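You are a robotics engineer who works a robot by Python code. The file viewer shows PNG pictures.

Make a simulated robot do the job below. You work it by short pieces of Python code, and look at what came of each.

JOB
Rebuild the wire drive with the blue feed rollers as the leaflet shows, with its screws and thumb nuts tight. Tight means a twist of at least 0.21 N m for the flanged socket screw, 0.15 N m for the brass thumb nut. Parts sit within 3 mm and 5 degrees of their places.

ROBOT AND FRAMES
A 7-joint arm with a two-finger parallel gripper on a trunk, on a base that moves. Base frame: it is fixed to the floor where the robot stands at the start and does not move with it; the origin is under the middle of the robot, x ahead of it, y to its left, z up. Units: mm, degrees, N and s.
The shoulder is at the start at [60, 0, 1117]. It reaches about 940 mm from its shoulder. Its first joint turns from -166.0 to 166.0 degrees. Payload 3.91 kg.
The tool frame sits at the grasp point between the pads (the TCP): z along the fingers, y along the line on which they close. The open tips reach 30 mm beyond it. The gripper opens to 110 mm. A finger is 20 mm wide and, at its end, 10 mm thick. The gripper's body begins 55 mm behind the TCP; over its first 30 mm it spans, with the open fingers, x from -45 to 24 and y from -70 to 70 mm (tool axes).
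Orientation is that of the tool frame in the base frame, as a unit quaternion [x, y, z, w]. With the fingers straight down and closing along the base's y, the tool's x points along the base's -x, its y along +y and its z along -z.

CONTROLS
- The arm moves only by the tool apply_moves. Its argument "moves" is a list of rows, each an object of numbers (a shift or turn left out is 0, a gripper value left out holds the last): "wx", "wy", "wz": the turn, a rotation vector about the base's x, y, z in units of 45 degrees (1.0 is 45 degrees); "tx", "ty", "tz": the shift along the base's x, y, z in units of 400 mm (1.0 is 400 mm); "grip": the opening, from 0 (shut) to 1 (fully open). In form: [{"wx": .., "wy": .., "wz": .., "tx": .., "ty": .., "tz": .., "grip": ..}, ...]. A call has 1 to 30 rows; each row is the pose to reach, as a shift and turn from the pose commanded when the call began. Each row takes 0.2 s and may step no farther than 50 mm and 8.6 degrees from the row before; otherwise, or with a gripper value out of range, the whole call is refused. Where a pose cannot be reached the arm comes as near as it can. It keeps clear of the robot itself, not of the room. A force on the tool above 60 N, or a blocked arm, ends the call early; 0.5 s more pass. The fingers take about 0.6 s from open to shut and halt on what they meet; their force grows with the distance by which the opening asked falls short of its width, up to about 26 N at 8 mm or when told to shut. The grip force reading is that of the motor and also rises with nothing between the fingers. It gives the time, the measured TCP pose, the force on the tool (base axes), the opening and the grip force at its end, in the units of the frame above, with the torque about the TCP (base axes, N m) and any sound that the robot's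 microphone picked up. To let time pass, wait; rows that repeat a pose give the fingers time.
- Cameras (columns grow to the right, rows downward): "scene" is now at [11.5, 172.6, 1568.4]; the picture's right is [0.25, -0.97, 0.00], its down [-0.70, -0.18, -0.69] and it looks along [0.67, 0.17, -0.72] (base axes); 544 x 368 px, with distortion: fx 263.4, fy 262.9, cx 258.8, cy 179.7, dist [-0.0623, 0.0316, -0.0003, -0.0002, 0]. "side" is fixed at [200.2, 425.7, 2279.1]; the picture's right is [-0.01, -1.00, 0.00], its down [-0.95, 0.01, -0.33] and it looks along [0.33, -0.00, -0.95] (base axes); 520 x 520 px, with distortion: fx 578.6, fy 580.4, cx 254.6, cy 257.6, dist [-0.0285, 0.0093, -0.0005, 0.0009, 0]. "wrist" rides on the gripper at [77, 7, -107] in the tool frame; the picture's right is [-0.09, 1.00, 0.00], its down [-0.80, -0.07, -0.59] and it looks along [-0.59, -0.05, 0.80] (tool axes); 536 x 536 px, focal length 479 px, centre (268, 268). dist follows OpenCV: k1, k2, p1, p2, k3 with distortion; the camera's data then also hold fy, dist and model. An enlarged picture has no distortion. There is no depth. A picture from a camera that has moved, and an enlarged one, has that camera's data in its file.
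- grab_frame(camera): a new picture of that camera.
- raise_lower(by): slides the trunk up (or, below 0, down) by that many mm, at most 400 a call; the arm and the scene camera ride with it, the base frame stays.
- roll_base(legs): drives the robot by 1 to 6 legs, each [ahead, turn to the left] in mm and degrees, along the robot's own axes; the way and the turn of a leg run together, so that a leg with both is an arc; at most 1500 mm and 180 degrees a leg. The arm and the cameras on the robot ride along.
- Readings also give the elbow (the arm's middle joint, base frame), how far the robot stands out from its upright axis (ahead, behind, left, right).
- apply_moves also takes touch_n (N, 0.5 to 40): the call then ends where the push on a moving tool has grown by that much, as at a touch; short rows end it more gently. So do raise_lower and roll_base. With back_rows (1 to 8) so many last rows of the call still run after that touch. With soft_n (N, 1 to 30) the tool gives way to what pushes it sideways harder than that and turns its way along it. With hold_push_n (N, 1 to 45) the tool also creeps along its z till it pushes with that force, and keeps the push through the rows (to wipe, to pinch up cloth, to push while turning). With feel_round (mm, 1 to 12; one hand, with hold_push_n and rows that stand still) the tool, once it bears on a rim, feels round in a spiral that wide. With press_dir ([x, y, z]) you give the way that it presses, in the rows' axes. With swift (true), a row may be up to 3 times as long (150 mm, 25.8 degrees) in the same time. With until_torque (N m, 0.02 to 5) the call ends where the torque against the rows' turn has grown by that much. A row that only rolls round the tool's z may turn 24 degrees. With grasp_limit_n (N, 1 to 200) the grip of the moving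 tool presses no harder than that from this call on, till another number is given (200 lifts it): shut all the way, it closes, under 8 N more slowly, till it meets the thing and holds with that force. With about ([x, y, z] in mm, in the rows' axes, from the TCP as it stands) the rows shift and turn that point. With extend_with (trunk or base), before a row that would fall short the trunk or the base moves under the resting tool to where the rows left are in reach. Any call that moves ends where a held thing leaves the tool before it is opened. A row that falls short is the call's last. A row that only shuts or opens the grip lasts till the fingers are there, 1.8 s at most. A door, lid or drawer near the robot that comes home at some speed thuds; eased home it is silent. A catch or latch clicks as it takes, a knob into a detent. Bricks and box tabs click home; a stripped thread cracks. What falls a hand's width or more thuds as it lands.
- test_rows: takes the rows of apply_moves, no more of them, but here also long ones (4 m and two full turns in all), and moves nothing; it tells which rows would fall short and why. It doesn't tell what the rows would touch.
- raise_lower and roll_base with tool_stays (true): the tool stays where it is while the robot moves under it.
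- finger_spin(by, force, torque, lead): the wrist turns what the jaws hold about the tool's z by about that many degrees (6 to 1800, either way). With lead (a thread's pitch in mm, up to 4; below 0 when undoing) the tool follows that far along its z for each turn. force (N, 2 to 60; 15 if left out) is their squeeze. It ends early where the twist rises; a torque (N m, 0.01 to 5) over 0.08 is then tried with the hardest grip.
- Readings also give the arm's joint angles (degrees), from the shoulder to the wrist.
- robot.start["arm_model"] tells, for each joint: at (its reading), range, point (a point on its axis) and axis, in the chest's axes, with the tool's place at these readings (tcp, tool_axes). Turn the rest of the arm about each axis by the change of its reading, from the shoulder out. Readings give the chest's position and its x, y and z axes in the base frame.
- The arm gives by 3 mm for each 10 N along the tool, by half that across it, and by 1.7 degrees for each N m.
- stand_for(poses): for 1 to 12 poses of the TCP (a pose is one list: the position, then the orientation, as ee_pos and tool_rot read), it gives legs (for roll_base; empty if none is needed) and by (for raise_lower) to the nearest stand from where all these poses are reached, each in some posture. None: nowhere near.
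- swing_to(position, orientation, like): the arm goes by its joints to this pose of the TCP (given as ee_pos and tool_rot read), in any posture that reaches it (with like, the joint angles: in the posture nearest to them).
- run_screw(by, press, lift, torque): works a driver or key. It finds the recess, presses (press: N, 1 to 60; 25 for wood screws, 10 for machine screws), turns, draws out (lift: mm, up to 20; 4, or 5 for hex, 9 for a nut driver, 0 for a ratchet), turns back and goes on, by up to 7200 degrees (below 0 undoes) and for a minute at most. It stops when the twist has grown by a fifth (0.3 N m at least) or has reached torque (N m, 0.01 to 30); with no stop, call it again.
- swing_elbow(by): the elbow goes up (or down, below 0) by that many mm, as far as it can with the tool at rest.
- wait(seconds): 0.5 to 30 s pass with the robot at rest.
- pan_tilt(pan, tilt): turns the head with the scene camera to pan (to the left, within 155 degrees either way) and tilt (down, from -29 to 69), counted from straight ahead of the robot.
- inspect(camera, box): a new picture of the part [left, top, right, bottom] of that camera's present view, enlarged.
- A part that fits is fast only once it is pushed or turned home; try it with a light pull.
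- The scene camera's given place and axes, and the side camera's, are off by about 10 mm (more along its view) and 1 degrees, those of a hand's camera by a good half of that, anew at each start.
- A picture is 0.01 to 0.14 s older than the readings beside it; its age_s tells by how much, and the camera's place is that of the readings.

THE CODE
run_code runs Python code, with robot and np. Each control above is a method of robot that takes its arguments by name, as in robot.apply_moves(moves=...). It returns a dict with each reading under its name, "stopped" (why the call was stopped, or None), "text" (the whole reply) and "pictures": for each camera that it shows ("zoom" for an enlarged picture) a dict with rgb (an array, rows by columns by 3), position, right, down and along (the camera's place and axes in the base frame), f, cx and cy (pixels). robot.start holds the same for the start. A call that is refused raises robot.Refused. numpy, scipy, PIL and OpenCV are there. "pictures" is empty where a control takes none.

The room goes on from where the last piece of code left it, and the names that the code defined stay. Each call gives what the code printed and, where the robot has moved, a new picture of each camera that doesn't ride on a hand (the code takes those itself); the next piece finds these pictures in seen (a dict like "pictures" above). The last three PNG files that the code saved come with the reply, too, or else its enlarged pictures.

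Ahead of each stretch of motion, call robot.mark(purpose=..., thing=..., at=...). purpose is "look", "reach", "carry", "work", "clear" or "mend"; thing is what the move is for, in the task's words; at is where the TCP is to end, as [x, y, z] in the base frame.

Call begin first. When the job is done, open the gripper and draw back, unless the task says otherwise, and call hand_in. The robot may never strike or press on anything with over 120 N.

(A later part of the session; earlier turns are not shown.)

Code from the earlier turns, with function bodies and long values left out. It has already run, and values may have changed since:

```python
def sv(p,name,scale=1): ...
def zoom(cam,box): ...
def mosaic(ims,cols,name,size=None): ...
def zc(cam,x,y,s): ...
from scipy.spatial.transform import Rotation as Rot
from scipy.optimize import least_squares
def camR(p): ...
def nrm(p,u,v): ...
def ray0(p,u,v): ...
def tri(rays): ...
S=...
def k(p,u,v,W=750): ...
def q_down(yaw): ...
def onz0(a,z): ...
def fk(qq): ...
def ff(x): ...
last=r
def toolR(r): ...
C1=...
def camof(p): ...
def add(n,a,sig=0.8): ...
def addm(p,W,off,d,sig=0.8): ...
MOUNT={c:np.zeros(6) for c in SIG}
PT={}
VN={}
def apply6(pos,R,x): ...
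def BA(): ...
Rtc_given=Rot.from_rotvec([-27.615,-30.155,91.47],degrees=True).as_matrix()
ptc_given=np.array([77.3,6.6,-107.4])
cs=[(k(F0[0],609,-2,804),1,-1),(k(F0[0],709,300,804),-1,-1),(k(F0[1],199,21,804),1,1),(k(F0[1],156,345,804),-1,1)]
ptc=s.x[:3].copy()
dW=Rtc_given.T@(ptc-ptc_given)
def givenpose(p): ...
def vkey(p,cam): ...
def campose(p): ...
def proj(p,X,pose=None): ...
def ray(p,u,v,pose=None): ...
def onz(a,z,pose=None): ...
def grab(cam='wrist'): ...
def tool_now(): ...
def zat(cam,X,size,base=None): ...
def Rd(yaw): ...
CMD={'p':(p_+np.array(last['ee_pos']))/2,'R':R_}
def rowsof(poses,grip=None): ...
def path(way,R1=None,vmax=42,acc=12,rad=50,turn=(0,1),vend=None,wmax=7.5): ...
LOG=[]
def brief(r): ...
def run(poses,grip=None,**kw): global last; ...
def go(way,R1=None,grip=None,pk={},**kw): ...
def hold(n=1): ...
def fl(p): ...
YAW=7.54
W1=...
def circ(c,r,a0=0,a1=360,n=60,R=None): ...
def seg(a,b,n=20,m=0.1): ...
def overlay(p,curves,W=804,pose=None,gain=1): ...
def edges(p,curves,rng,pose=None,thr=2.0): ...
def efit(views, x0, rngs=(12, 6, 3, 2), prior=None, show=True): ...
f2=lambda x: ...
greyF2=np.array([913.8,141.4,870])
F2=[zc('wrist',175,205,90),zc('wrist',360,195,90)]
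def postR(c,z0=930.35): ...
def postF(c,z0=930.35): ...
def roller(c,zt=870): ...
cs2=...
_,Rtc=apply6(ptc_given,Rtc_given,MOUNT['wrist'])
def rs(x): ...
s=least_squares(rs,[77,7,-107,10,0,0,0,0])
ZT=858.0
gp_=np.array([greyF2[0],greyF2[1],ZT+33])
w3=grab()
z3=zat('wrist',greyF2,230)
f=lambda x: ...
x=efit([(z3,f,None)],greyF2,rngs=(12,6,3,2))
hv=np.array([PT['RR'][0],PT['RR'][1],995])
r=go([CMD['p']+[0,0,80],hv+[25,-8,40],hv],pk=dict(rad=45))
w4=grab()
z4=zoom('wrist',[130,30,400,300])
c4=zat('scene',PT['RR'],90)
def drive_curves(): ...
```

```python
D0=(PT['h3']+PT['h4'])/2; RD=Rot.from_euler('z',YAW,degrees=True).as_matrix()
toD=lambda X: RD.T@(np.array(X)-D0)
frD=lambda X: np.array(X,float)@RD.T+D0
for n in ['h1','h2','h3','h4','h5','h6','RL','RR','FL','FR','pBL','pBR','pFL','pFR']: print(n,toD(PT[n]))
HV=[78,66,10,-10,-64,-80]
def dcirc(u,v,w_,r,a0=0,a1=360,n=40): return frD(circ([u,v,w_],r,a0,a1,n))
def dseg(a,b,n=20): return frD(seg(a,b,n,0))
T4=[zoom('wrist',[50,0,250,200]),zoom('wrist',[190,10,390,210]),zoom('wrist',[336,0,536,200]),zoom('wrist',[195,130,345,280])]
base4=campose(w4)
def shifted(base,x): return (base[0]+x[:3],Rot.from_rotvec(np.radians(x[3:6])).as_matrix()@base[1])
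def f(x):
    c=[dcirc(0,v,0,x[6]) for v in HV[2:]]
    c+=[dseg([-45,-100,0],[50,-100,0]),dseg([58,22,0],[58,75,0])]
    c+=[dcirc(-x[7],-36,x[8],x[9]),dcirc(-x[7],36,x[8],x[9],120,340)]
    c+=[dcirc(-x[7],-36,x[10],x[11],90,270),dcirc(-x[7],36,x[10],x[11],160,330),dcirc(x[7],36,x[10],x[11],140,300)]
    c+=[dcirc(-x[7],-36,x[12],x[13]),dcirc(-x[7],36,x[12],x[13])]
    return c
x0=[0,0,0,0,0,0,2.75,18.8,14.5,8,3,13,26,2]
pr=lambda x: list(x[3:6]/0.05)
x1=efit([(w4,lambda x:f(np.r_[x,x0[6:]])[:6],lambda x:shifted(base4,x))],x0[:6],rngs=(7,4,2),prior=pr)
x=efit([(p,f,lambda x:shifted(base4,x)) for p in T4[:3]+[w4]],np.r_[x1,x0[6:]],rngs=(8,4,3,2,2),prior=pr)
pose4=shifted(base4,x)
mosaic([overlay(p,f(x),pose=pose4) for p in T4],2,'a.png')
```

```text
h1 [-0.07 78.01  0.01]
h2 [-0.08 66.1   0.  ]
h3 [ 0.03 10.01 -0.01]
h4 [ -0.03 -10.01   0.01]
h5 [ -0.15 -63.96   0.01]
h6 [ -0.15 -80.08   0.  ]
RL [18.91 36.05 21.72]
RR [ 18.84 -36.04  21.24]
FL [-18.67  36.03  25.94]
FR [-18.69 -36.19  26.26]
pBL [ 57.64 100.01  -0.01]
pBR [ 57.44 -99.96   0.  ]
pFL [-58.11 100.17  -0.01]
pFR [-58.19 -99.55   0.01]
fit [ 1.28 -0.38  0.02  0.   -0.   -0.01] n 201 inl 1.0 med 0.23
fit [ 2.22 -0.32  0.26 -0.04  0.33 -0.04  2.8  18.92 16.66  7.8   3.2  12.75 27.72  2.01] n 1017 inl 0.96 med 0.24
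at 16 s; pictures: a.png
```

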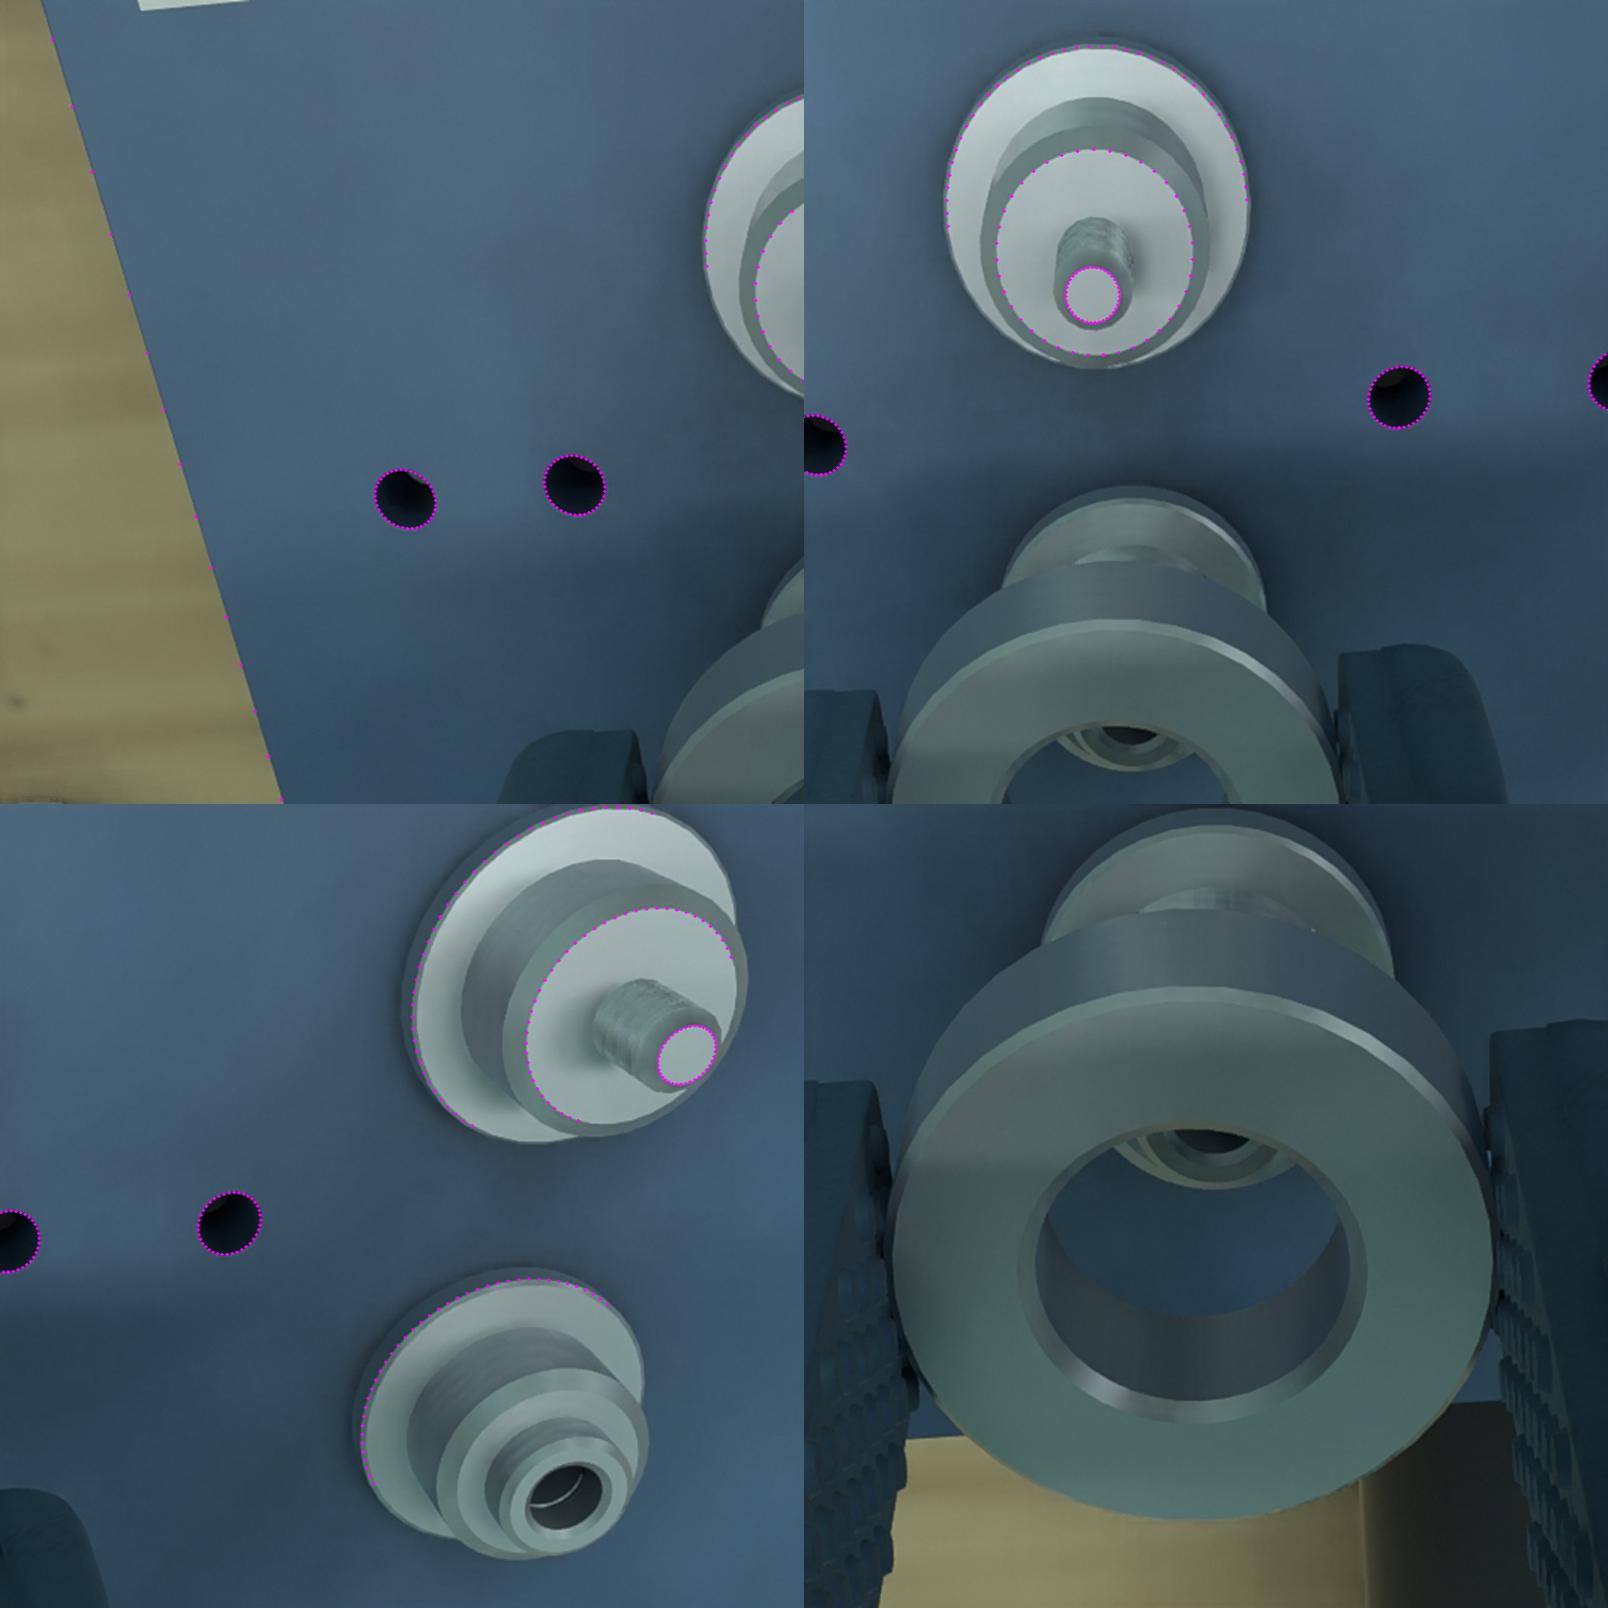

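```python
PU=18.85
def scenepose(p,curves,rngs=(5,3,2)):
    b=campose(p); g=lambda x:(b[0],b[1]@Rot.from_rotvec(np.radians([x[0],x[1],0])).as_matrix())
    return g(efit([(p,lambda x:curves,g)],[0,0],rngs=rngs))
holes=lambda idx:[dcirc(0,HV[i],0,2.8) for i in idx]
sp=scenepose(c4,holes([1,2,3,4,5]))
fw=lambda x:[dcirc(x[0],x[1],x[2],x[3],-130,130),dcirc(x[0],x[1],x[2]-.5,x[4],-60,60),dcirc(x[0],x[1],x[2]-.5,x[4],120,240),dcirc(x[0],x[1],x[2]-1,x[5],140,220)]
fs=lambda x:[dcirc(x[0],x[1],x[2],x[3],-150,-20),dcirc(x[0],x[1],x[2]-.5,x[4],-70,-10),dcirc(x[0],x[1],x[2]-.5,x[4],130,240)]
x=efit([(T4[3],fw,pose4)],[18,-36,43,10.5,18.3,9.5],rngs=(25,12,6,3,2),prior=lambda x:[(x[4]-18.3)/.002,(x[3]-10.5)/.05,(x[5]-9.5)/.05])
x=efit([(T4[3],fw,pose4),(c4,fs,sp)],x,rngs=(3,2,2))
mosaic([overlay(T4[3],fw(x)+[dcirc(x[0],x[1],x[2]-11.5,x[4],120,240)],pose=pose4),overlay(c4,fs(x)+holes([1,2,3,4,5]),1608,pose=sp)[100:904,400:1204]],2,'a.png')
def tool_from_cam(pose):
    _,Rt=apply6(ptc_given,Rtc_given,MOUNT['wrist']); R=pose[1]@Rt.T; return pose[0]-R@ptc,R
tp,tR=tool_from_cam(pose4); print('tcp by drive',tp,'roller in tool',tR.T@(frD(x[:3])-tp))
```

```text
fit [0.03 0.  ] n 200 inl 1.0 med 0.25
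fit [ 18.   -37.33  44.48   8.93  18.3    9.25] n 150 inl 0.92 med 0.27
fit [ 18.58 -37.39  43.48   8.98  18.44   9.32] n 264 inl 0.95 med 0.27
tcp by drive [681.64 215.05 995.35] roller in tool [-0.86 -0.12 21.51]
at 16 s; pictures: a.png
```

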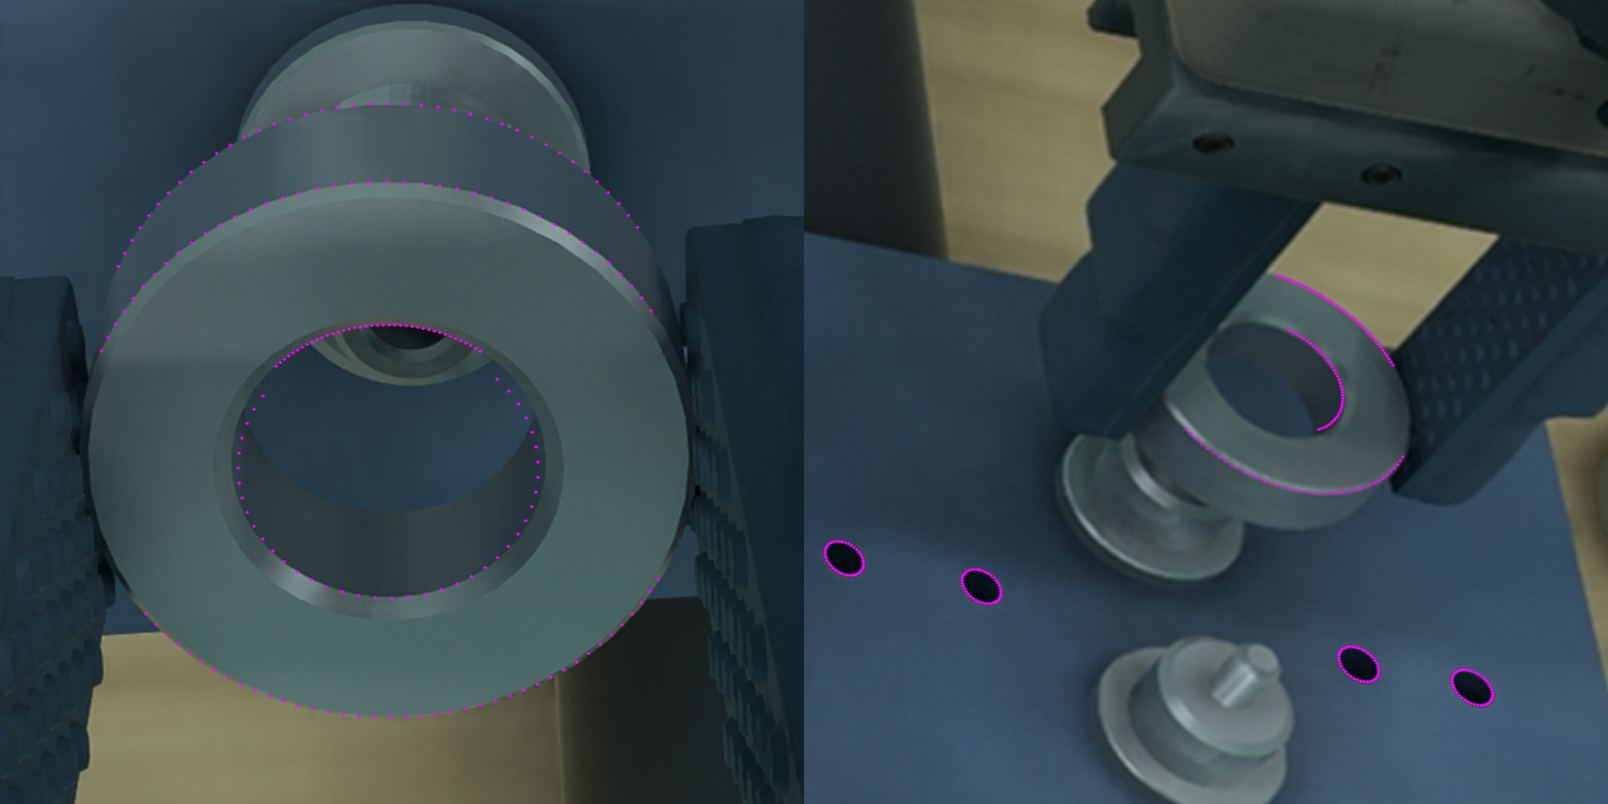

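```python
def line(pts_,step=5):
    out=[];a=CMD['p']
    for b in pts_:
        b=np.array(b,float); n=max(1,int(np.ceil(np.linalg.norm(b-a)/step)))
        out+=[(a+(b-a)*(i+1)/n,CMD['R']) for i in range(n)]; a=b
    return out
d=RD@np.array([PU-x[0],-36-x[1],0]); p0=CMD['p'].copy()
r=run(line([p0+d-[0,0,6],p0+d-[0,0,31]]),touch_n=6)
def drivefit(which=None,extra=[],show=True,tiles=None,rngs=(8,4,3,2),rsig=0.02):
    ww=grab(); base=campose(ww); base=(base[0],base[1])
    cv=holes(which)+extra
    pr=lambda x: list(x[3:6]/rsig)
    x=efit([(ww,lambda x:cv,lambda x:shifted(base,x))],np.zeros(6),rngs=(7,5,3,2),prior=lambda x:list(x[3:6]/0.01)+list(x[:3]/1.5),show=False)
    T=[zoom('wrist',b) for b in (tiles or [[0,0,268,268],[268,0,536,268],[134,0,402,268]])]
    x=efit([(p,lambda x:cv,lambda x:shifted(base,x)) for p in T+[ww]],x,rngs=(4,3,2),prior=pr,show=show)
    return ww,shifted(base,x),cv
frontpost=lambda v:[dcirc(-PU,v,16.6,7.8,100,260),dcirc(-PU,v,27.7,2.0)]
edgeR=[dseg([-45,-100,0],[45,-100,0])]; edgeL=[dseg([-45,100,0],[45,100,0])]
ww,po,cv=drivefit([2,3,4,5],frontpost(-36)+edgeR)
zr=zoom('wrist',[185,125,355,295])
frol=lambda x:[dcirc(x[0],x[1],x[2]-.5,18.44,-60,60),dcirc(x[0],x[1],x[2]-.5,18.44,120,240),dcirc(x[0],x[1],x[2]-11.5,18.44,130,230)]
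tp,tR=tool_from_cam(po)
xr=efit([(zr,frol,po)],toD(tp+tR@[-.86,-.12,21.5]),rngs=(8,4,2))
mosaic([overlay(ww,cv,pose=po),overlay(zr,frol(xr),pose=po)],2,'a.png')
```

```text
t 18.4 pos [681.3, 218.2, 967.3] F [-2.8, -1.5, 0.6] T [-0.04, 0.04, -0.02] w 36.2 gf 26.2 J [19.1, 21.5, -0.8, 128.7, 0.1, 29.8, -20.9] | stop: stopped in row 7: the force on the tool changed by as much as was asked; the commanded pose now lies on the row's line, as far along as the tool got
    joints allow a turn about the tool's z of: [250.0, -210.0]
    stopped in row 7: the force on the tool changed by as much as was asked; the commanded pose now lies on the row's line, as far along as the tool got
   cmd [680.92 217.7  967.52] cam-derived [680.55 217.21 967.73] rot err [-0.32  0.19  0.  ] chest z 1116.9
fit [ 2.46 -0.11  0.3   0.03  0.37 -0.05] n 702 inl 1.0 med 0.24
fit [ 19.35 -35.49  15.99] n 120 inl 0.93 med 0.23
at 18 s; pictures: scene, side, a.png
```

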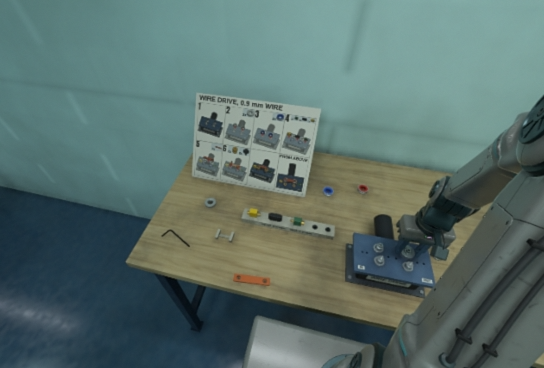

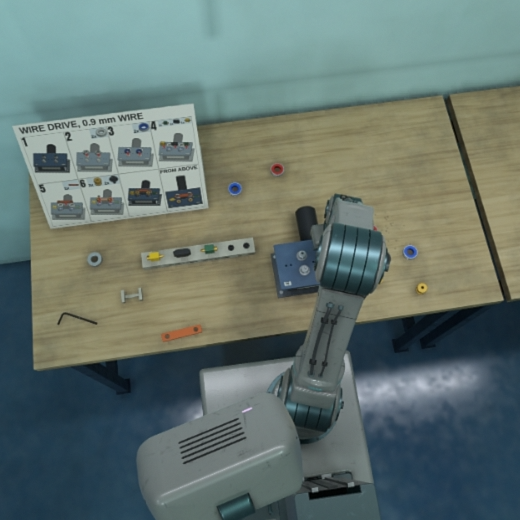

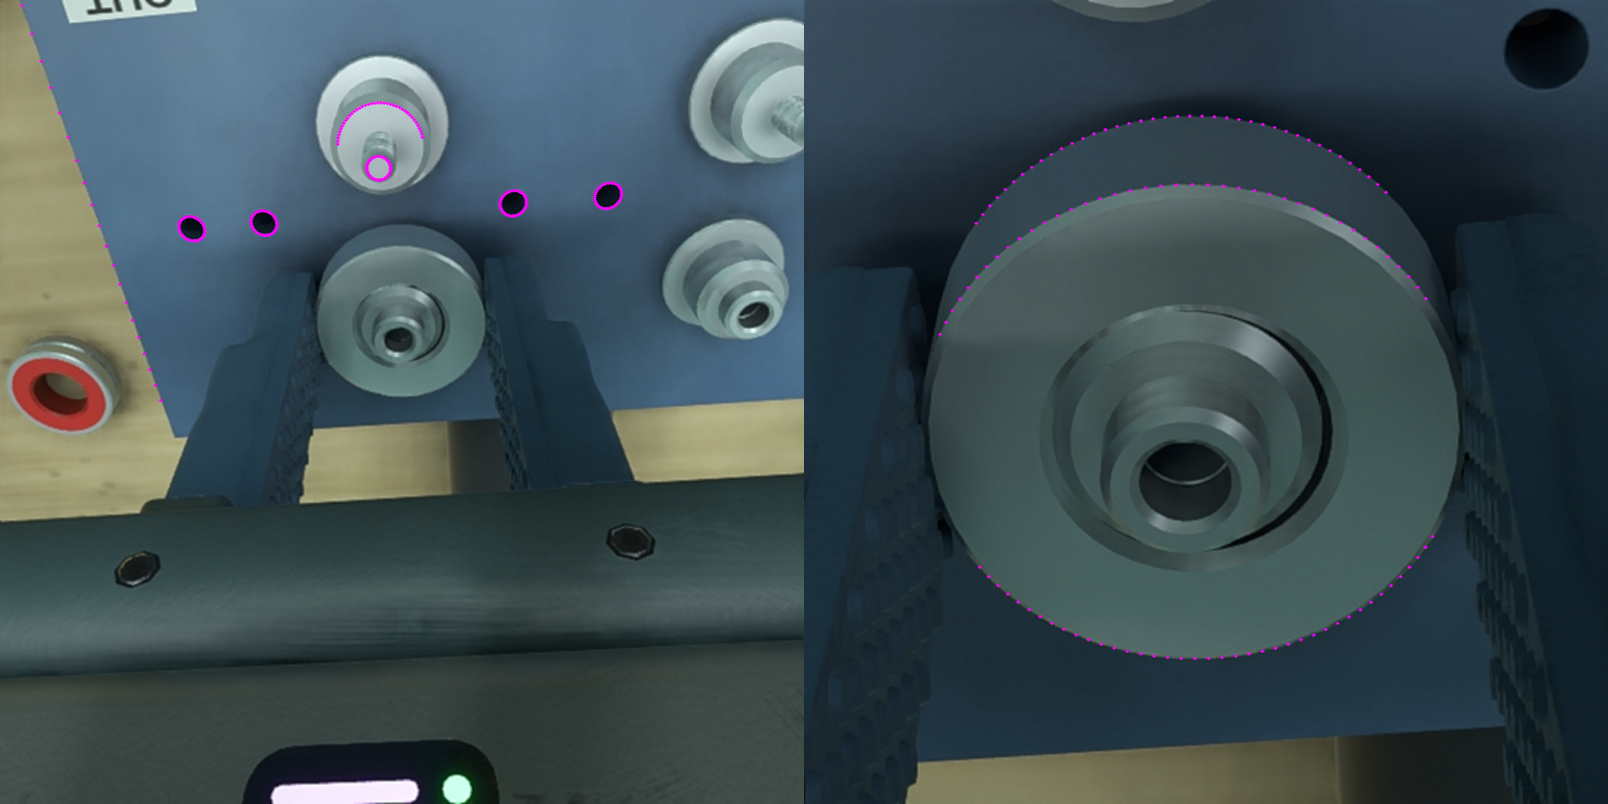

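```python
# update wrist mount pitch from the two drive fits, and redo the finger calibration
b=campose(ww); Rn=Rot.from_rotvec(np.radians([0,0.3,-0.04])).as_matrix()@b[1]
MOUNT['wrist'][3:]=Rot.from_matrix(camR(ww).T@Rn).as_rotvec(degrees=True); MOUNT['wrist'][:3]=0
_,Rtc=apply6(ptc_given,Rtc_given,MOUNT['wrist'])
s=least_squares(lambda y:rs(np.r_[y[:4],0,0,0,y[4]]),[77,7,-107,10,0]); print(s.x)
dW_old=dW.copy(); ptc=s.x[:3].copy(); dW=Rtc_given.T@(ptc-ptc_given)
for w_,p_ in ((w4,pose4),(ww,po)): print('shift',tool_from_cam(p_)[0]-tool_from_cam(campose(w_))[0])
tp,tR=tool_from_cam(po); print('roller in tool',tR.T@(frD(xr)-tp))
CMD['p'][:2]=(p0+d)[:2]-[0.8,0]
def run(poses,grip=None,**kw):
    global last
    pts_=[CMD['p']]+[p for p,_ in poses]
    r=robot.apply_moves(moves=rowsof(poses,grip),**kw); last=r; brief(r)
    p,R=tool_now(); pm=(p+np.array(r['ee_pos']))/2
    if any(x in kw for x in('feel_round','soft_n','until_torque')): CMD['p']=pm; CMD['R']=R if ('until_torque' in kw or 'soft_n' in kw) else poses[-1][1]
    elif 'hold_push_n' in kw: CMD['p']=np.r_[poses[-1][0][:2],pm[2]]; CMD['R']=poses[-1][1]
    elif r['stopped']:
        Q=np.concatenate([seg(a,b,50,0) for a,b in zip(pts_[:-1],pts_[1:])]); i=np.argmin(np.linalg.norm(Q-pm,axis=1)); CMD['p']=Q[i].copy(); CMD['R']=poses[i//50][1]
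    else: CMD['p'],CMD['R']=poses[-1][0].copy(),poses[-1][1]
    print('   cmd',CMD['p'],'cam-derived',p,'rot err',Rot.from_matrix(R@CMD['R'].T).as_rotvec(degrees=True),'chest z',r['chest position'][2])
    LOG.append((CMD['p'].copy(),p,np.array(r['ee_pos']),R,r['joint angles']))
    return r
robot.mark(purpose='clear',thing='plain roller',at=fl(CMD['p']))
r=run(hold(1),52)
g=PT['greyL']; pre=np.array([g[0]-1,g[1],925])
robot.mark(purpose='reach',thing='plain roller',at=fl([g[0],g[1],891]))
r=go([CMD['p']+[0,0,65],[pre[0],500,1030],pre+[0,0,50],pre],pk=dict(rad=40))
def find_roller(g,name='a.png'):
    ww=grab(); z3=zat('wrist',g,170,ww)
    ya=np.degrees(np.arctan2(*(-CMD['R'][:2,0])[::-1]))
    f=lambda x:[circ([x[0],x[1],x[2]-.5],18.44,ya-60,ya+60),circ([x[0],x[1],x[2]-.5],18.44,ya+120,ya+240),circ([x[0],x[1],x[2]-11.5],18.44,ya+130,ya+230)]
    x=efit([(ww,lambda x:f(np.r_[x,g[2]])[::2],None)],g[:2],rngs=(8,4,2),show=False)
    x=efit([(z3,f,None)],np.r_[x,g[2]],rngs=(5,3,2))
    tp,tR=tool_from_cam(campose(ww)); print('offset from tcp',x-tp)
    mosaic([ww,overlay(z3,f(x))],2,name,700); return x,x-tp
x,off=find_roller(g)
```

```text
[  78.54    6.93 -112.91    9.73    0.63]
shift [ 2.45 -0.3  -1.76]
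shift [ 2.61  0.02 -1.76]
roller in tool [ 0.21 -0.14 19.63]
t 18.9 pos [681.3, 219.6, 966.9] F [0.5, 0.4, 0.4] T [-0.01, 0.01, -0.03] w 52.1 gf 0.2 J [18.9, 21.5, -0.8, 128.7, 0.1, 29.8, -20.7] | stop: None
    mean force: [-0.88, -0.25, 0.3]
    joints allow a turn about the tool's z of: [250.0, -210.0]
   cmd [681.73 217.77 967.52] cam-derived [682.03 219.65 966.66] rot err [-0.31  0.09  0.02] chest z 1116.9
t 23.4 pos [695.5, 818.6, 921.4] F [0.8, -0.1, 0.3] T [-0.01, -0.02, 0.02] w 52.1 gf 0.1 J [-42.1, 55.6, 7.9, 70.7, -8.0, 54.2, 50.3] | stop: None
    joints allow a turn about the tool's z of: [150.0, -250.0]
   cmd [693.95 816.71 925.  ] cam-derived [695.4  817.81 922.71] rot err [ 0.12 -0.   -0.02] chest z 1116.9
fit [692.88 817.08 871.84] n 180 inl 0.99 med 0.25
offset from tcp [ -2.52  -0.73 -50.87]
at 23 s; pictures: scene, side, a.png
```

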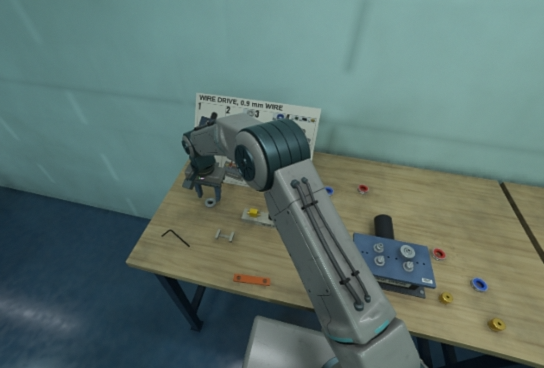

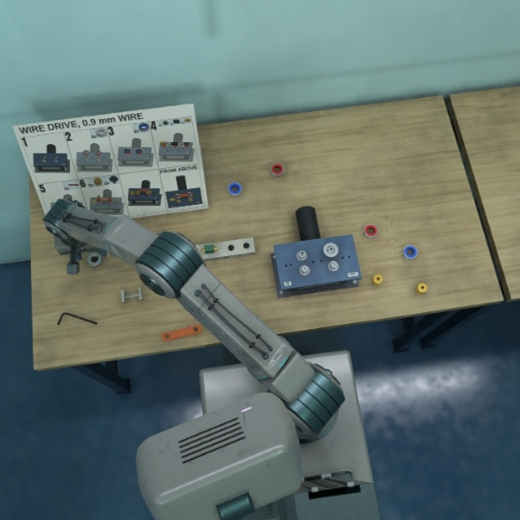

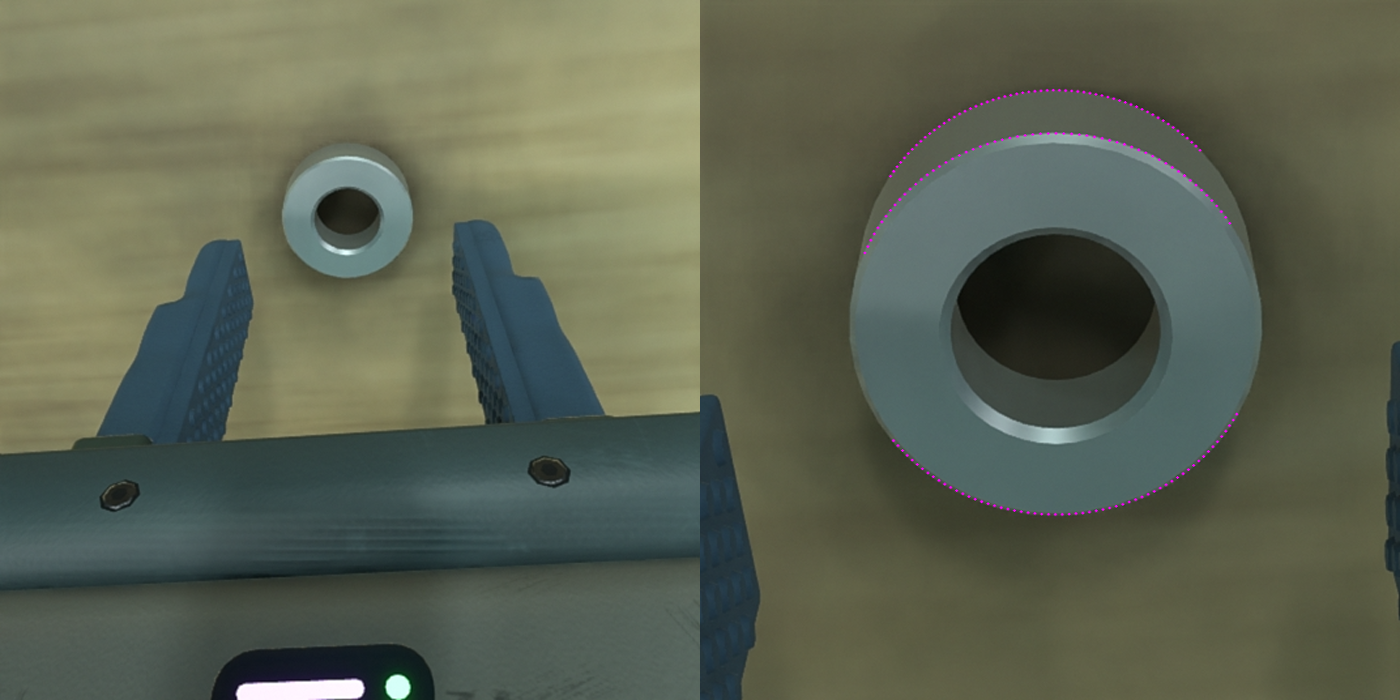

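```python
WS=np.array([-2.4,0.15,1.75])
for n in PT: PT[n]=PT[n]+WS
D0=D0+WS
def campose(p):
    c=camof(p); key=(c,)+tuple(np.round(p['position'],1))
    if c=='wrist': return apply6(*givenpose(p),MOUNT[c])
    a_,R=apply6(*apply6(*givenpose(p),VN.get(key,np.zeros(6))),MOUNT[c]); return a_+WS,R
gp_=CMD['p']+off+[0,0,19.8]
r=run(path([gp_],acc=9)+[(gp_,CMD['R'])]*2,[52]*len(path([gp_],acc=9))+[52,0])
assert 32<r['width']<39
hv=frD([PU,36,62])
robot.mark(purpose='carry',thing='plain roller',at=fl(frD([PU,36,35.5])))
r=go([CMD['p']+[0,0,70],[685,480,1030],hv+[0,20,36],hv],pk=dict(rad=45))
def held_roller(po,guess=[0,0,19.8],name='a.png',cv=[],ww=None):
    zr=zoom('wrist',[185,125,355,295]); tp,tR=tool_from_cam(po)
    xr=efit([(zr,frol,po)],toD(tp+tR@guess),rngs=(14,8,4,2))
    print('in tool',tR.T@(frD(xr)-tp),'tcp by drive',tp)
    mosaic([overlay(ww,cv,700,pose=po),overlay(zr,frol(xr),700,pose=po)],2,name); return xr
ww,po,cv=drivefit([0,1,2,3],frontpost(36)+edgeL)
xr=held_roller(po,cv=cv,ww=ww)
```

```text
t 25.3 pos [691.7, 817.1, 892.6] F [-0.7, -0.9, 0.8] T [0.02, -0.02, -0.02] w 35.3 gf 26.4 J [-42.5, 57.7, 7.6, 71.6, -8.2, 51.2, 50.7] | stop: None
    mean force: [-0.29, -0.23, 0.37]
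    joints allow a turn about the tool's z of: [150.0, -250.0]
   cmd [691.44 815.98 893.93] cam-derived [691.65 815.52 893.14] rot err [ 0.02 -0.03 -0.02] chest z 1116.9
t 29.4 pos [672.0, 286.5, 990.8] F [-0.5, 0.6, -0.4] T [0.0, 0.02, 0.03] w 35.3 gf 25.8 J [10.9, 16.1, 1.4, 131.6, -0.7, 32.3, -10.0] | stop: None
    joints allow a turn about the tool's z of: [250.0, -220.0]
   cmd [670.61 287.92 994.11] cam-derived [671.35 287.52 991.37] rot err [ 0.04  0.03 -0.05] chest z 1117.2
fit [ 0.22 -1.21  1.02 -0.05  0.14  0.01] n 731 inl 0.97 med 0.24
fit [21.01 34.11 38.04] n 116 inl 1.0 med 0.25
in tool [-1.76 -0.12 22.04] tcp by drive [671.3  286.22 992.19]
at 29 s; pictures: scene, side, a.png
```

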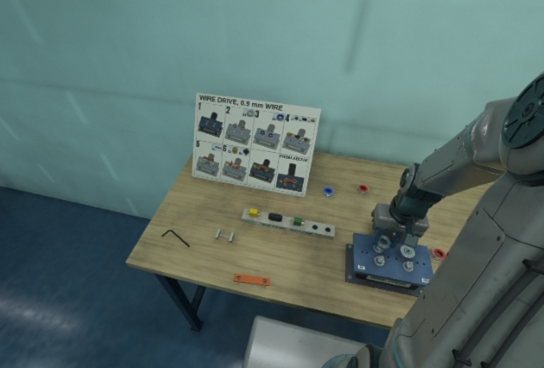

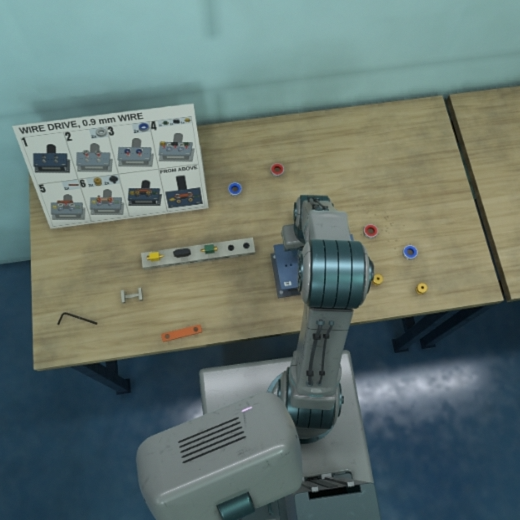

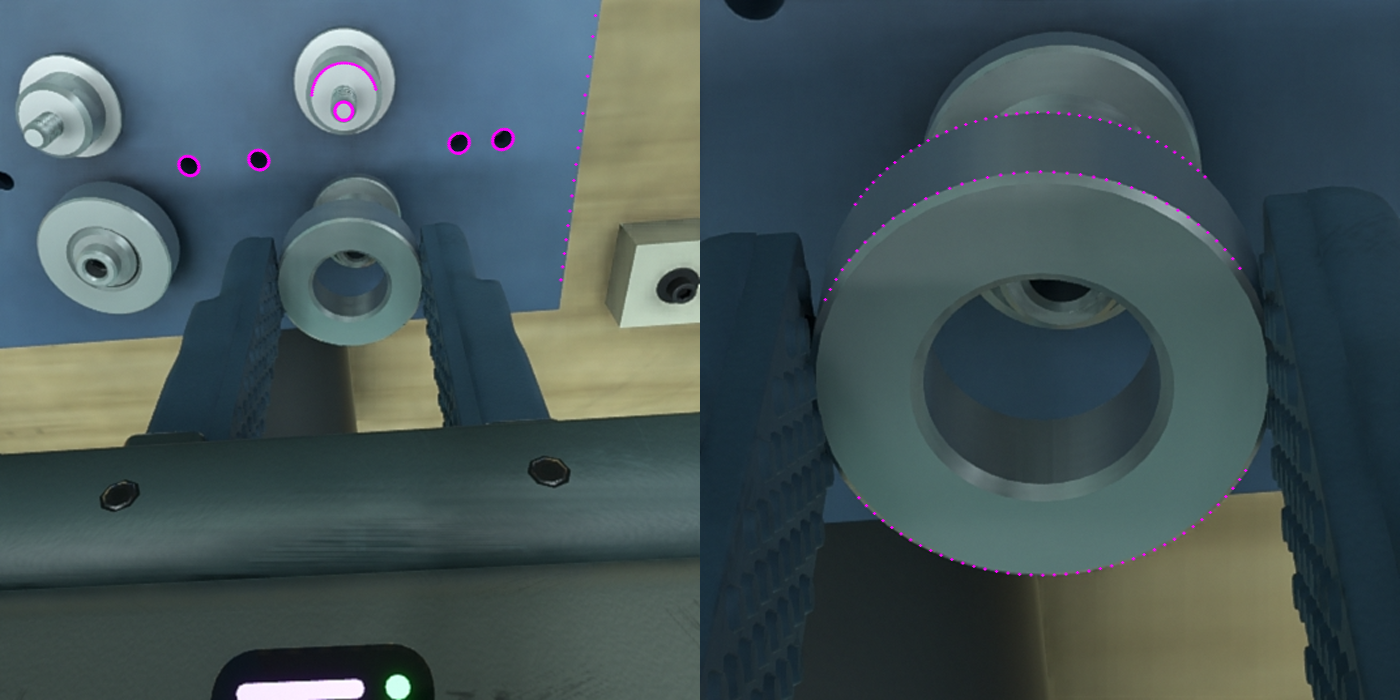

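```python
r=robot.wait(seconds=0.6); brief(r)
ww,po,cv=drivefit([0,1,2,3],frontpost(36)+edgeL)
xr=held_roller(po,cv=cv,ww=ww)
cz=zat('scene',frD(xr),90); sp=scenepose(cz,holes([0,1,4,5]))
fs=lambda x:[dcirc(x[0],x[1],x[2]-.5,18.44,-60,-10),dcirc(x[0],x[1],x[2]-.5,18.44,130,240),dcirc(x[0],x[1],x[2]-1,9.32)]
zr=zoom('wrist',[185,125,355,295])
xs=efit([(zr,frol,po),(cz,fs,sp)],xr,rngs=(3,2,2))
mosaic([overlay(cz,fs(xs)+holes([0,1,4,5]),1400,pose=sp)],1,'a.png')
```

```text
t 30.0 pos [671.9, 286.6, 991.1] F [-0.3, -1.3, -1.3] T [-0.05, 0.03, 0.02] w 35.3 gf 25.5 J [10.9, 16.1, 1.4, 131.6, -0.7, 32.4, -10.0] | stop: None
    mean force: [-0.02, 0.44, -0.91]
fit [ 0.02 -1.13  1.17 -0.07  0.12  0.01] n 731 inl 0.97 med 0.24
fit [20.73 34.19 38.51] n 118 inl 1.0 med 0.26
in tool [-1.75 -0.12 22.03] tcp by drive [671.01 286.26 992.65]
fit [0.02 0.01] n 160 inl 1.0 med 0.24
fit [20.69 34.19 38.59] n 237 inl 0.99 med 0.25
at 30 s; pictures: scene, side, a.png
```

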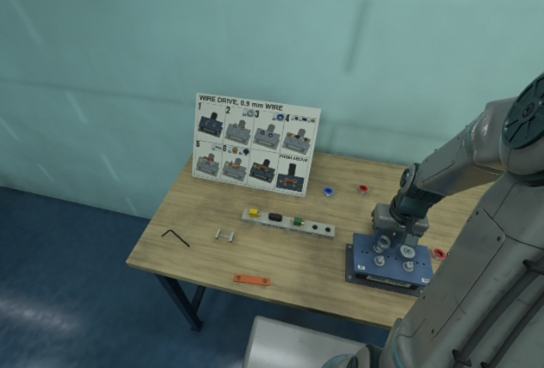

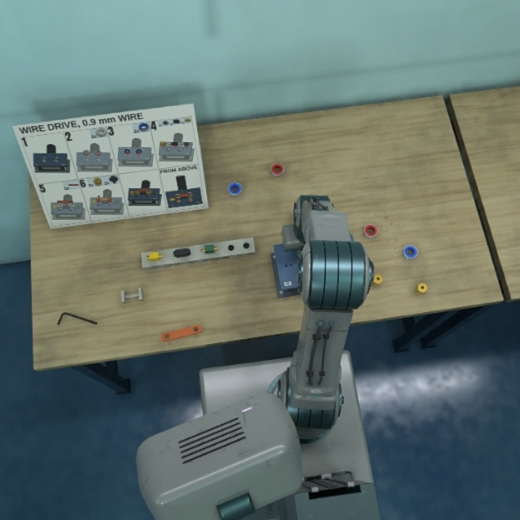

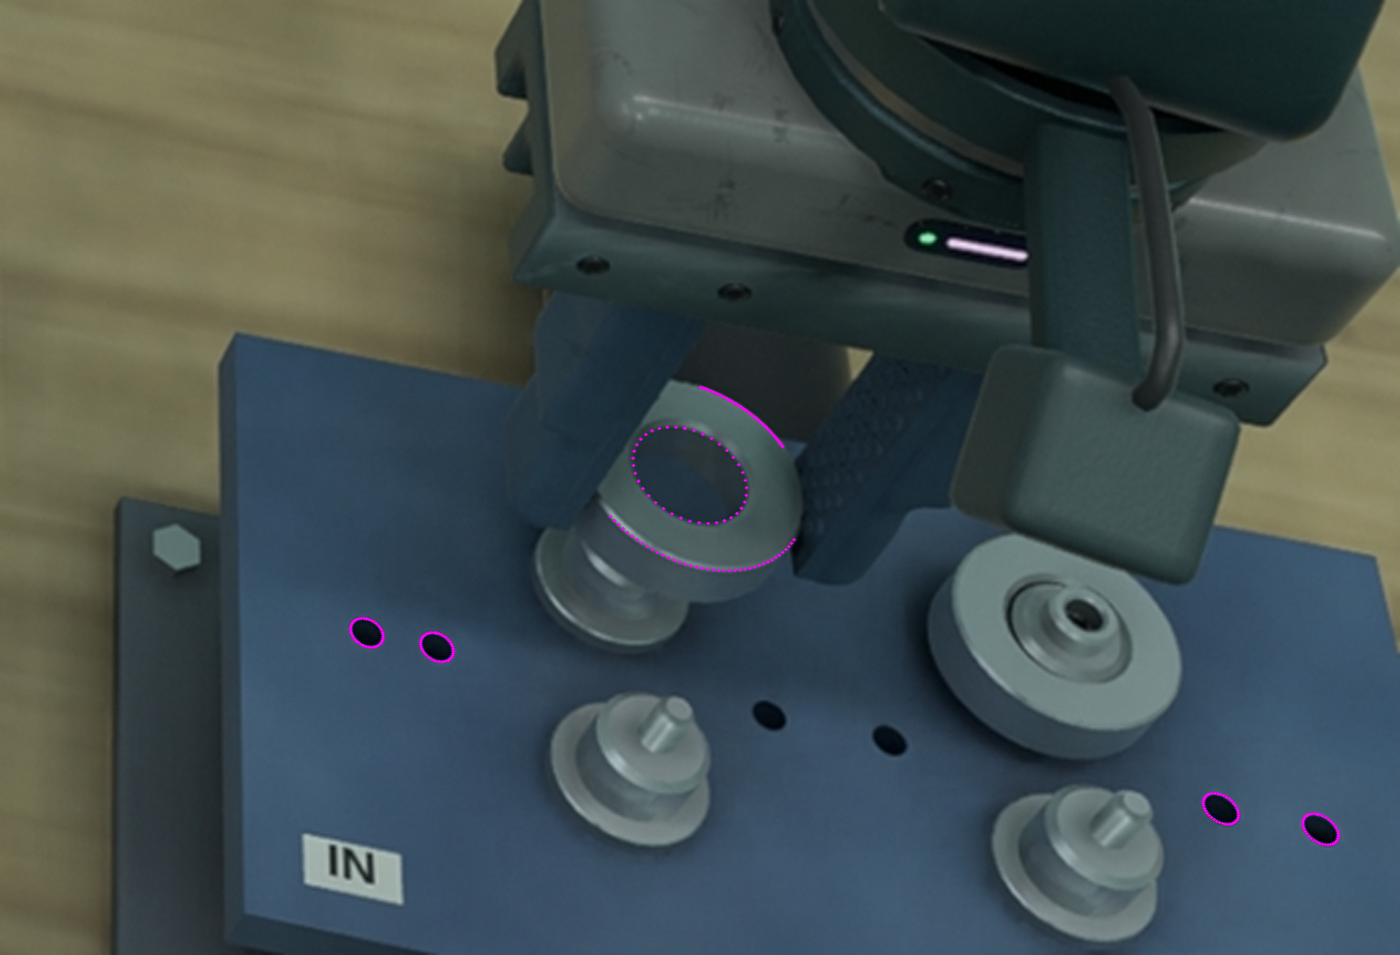

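```python
d=RD@np.array([PU-xs[0],36-xs[1],0]); p0=CMD['p'].copy()
r=run(line([p0+d-[0,0,7]],4))
ww,po,cv=drivefit([0,1,2,3],frontpost(36)+edgeL)
xr=held_roller(po,guess=[-1.75,-.12,22],cv=cv,ww=ww)
e=np.array([PU-xr[0],36-xr[1],0]); print(e)
if np.linalg.norm(e)<1.6:
    d=RD@e*0.5; p0=CMD['p'].copy()
    r=run(line([p0+d-[0,0,3],p0+d-[0,0,xr[2]-15.5+3]]),touch_n=6)
    ww,po,cv=drivefit([0,1,2,3],frontpost(36)+edgeL)
    xr=held_roller(po,guess=[-1.75,-.12,22],cv=cv,ww=ww)
```

```text
t 30.8 pos [668.4, 288.2, 985.8] F [0.5, -0.3, 0.0] T [-0.01, -0.01, 0.02] w 35.3 gf 25.8 J [10.7, 16.7, 1.4, 132.3, -0.7, 31.1, -9.7] | stop: None
    joints allow a turn about the tool's z of: [250.0, -220.0]
   cmd [668.55 289.47 987.11] cam-derived [668.12 288.21 984.55] rot err [ 0.02  0.04 -0.01] chest z 1117.2
fit [ 0.43 -0.14  1.76 -0.02  0.16  0.01] n 723 inl 0.97 med 0.23
fit [18.14 36.36 32.07] n 120 inl 0.96 med 0.29
in tool [-1.68 -0.08 21.91] tcp by drive [668.25 288.04 986.09]
[ 0.71 -0.36  0.  ]
t 32.2 pos [669.7, 288.8, 979.5] F [0.4, -0.5, 0.4] T [-0.04, -0.02, 0.0] w 35.4 gf 25.9 J [10.1, 17.4, 1.1, 132.6, -1.2, 29.9, -8.9] | stop: stopped in row 4: the force on the tool changed by as much as was asked; the commanded pose now lies on the row's line, as far along as the tool got
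    joints allow a turn about the tool's z of: [240.0, -220.0]
    stopped in row 4: the force on the tool changed by as much as was asked; the commanded pose now lies on the row's line, as far along as the tool got
   cmd [668.92 289.34 979.29] cam-derived [669.51 289.56 979.03] rot err [-0.2  -0.11 -0.19] chest z 1117.2
fit [-0.59 -0.35  1.76 -0.08  0.08  0.08] n 712 inl 0.97 med 0.22
fit [18.8  37.25 27.09] n 120 inl 0.8 med 0.34
in tool [-1.64 -0.11 21.48] tcp by drive [668.75 289.16 980.67]
at 32 s; pictures: scene, side, a.png
```

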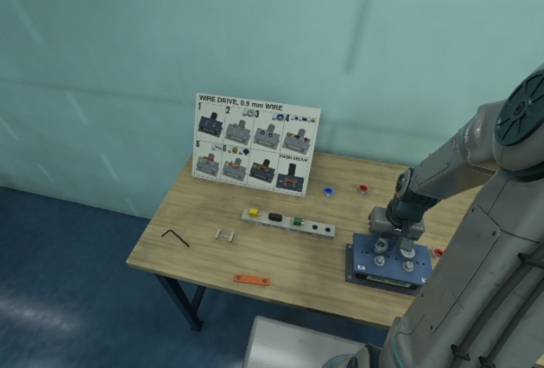

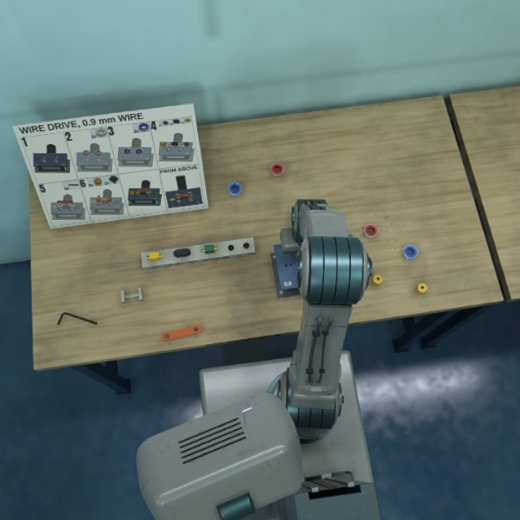

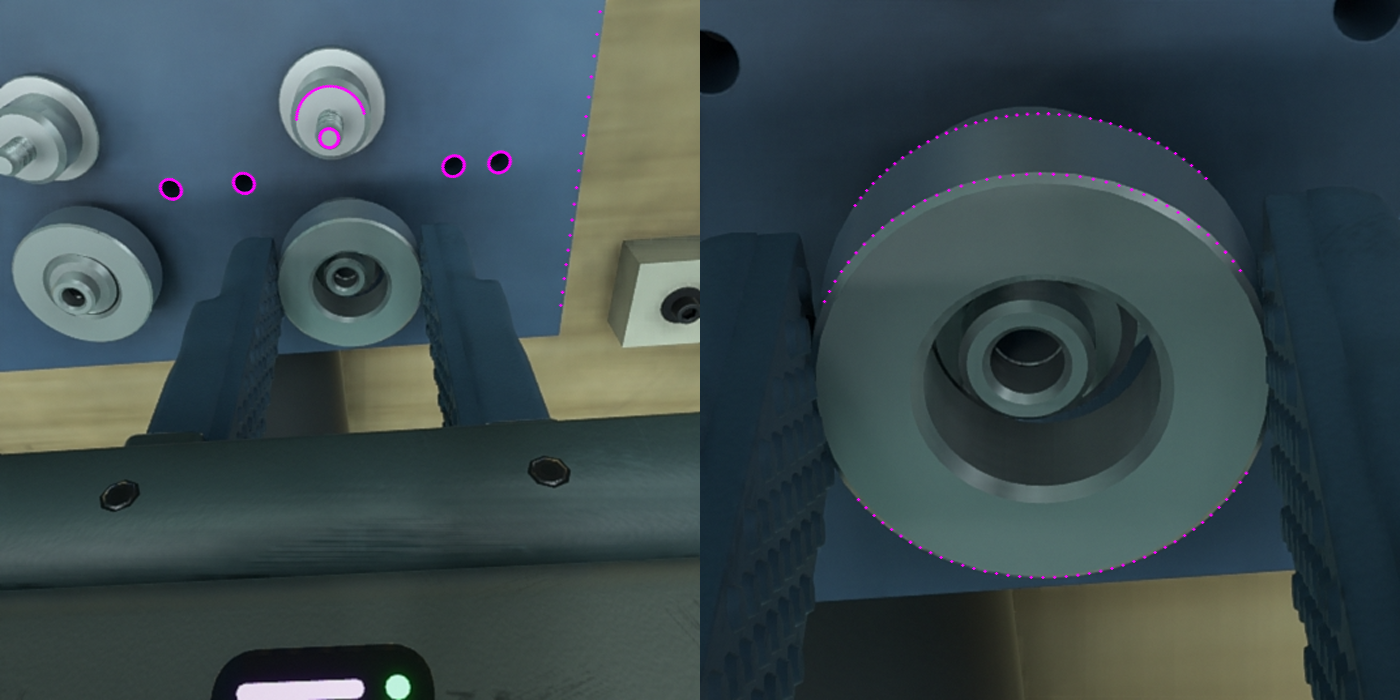

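```python
d=RD@np.array([0,-1.3,0]); p0=CMD['p'].copy()
r=run(line([p0+d,p0+d-[0,0,15]],4),touch_n=10)
ww,po,cv=drivefit([0,1,2,3],frontpost(36)+edgeL)
xr=held_roller(po,guess=[-1.75,-.12,22],cv=cv,ww=ww)
```

```text
t 33.9 pos [671.1, 289.3, 969.1] F [0.3, 0.1, 0.9] T [-0.03, -0.01, 0.03] w 35.4 gf 25.6 J [10.3, 19.0, 1.1, 132.8, -1.1, 28.0, -9.2] | stop: stopped in row 5: the force on the tool changed by as much as was asked; the commanded pose now lies on the row's line, as far along as the tool got
    joints allow a turn about the tool's z of: [250.0, -220.0]
    stopped in row 5: the force on the tool changed by as much as was asked; the commanded pose now lies on the row's line, as far along as the tool got
   cmd [669.1  288.05 967.89] cam-derived [668.84 287.59 966.63] rot err [-0.2  -0.18 -0.1 ] chest z 1117.1
fit [ 0.4   0.43  3.14 -0.    0.12  0.01] n 699 inl 0.97 med 0.23
fit [19.06 36.13 15.89] n 120 inl 1.0 med 0.25
in tool [-1.77 -0.11 21.61] tcp by drive [669.01 288.03 969.6 ]
at 34 s; pictures: scene, side, a.png
```

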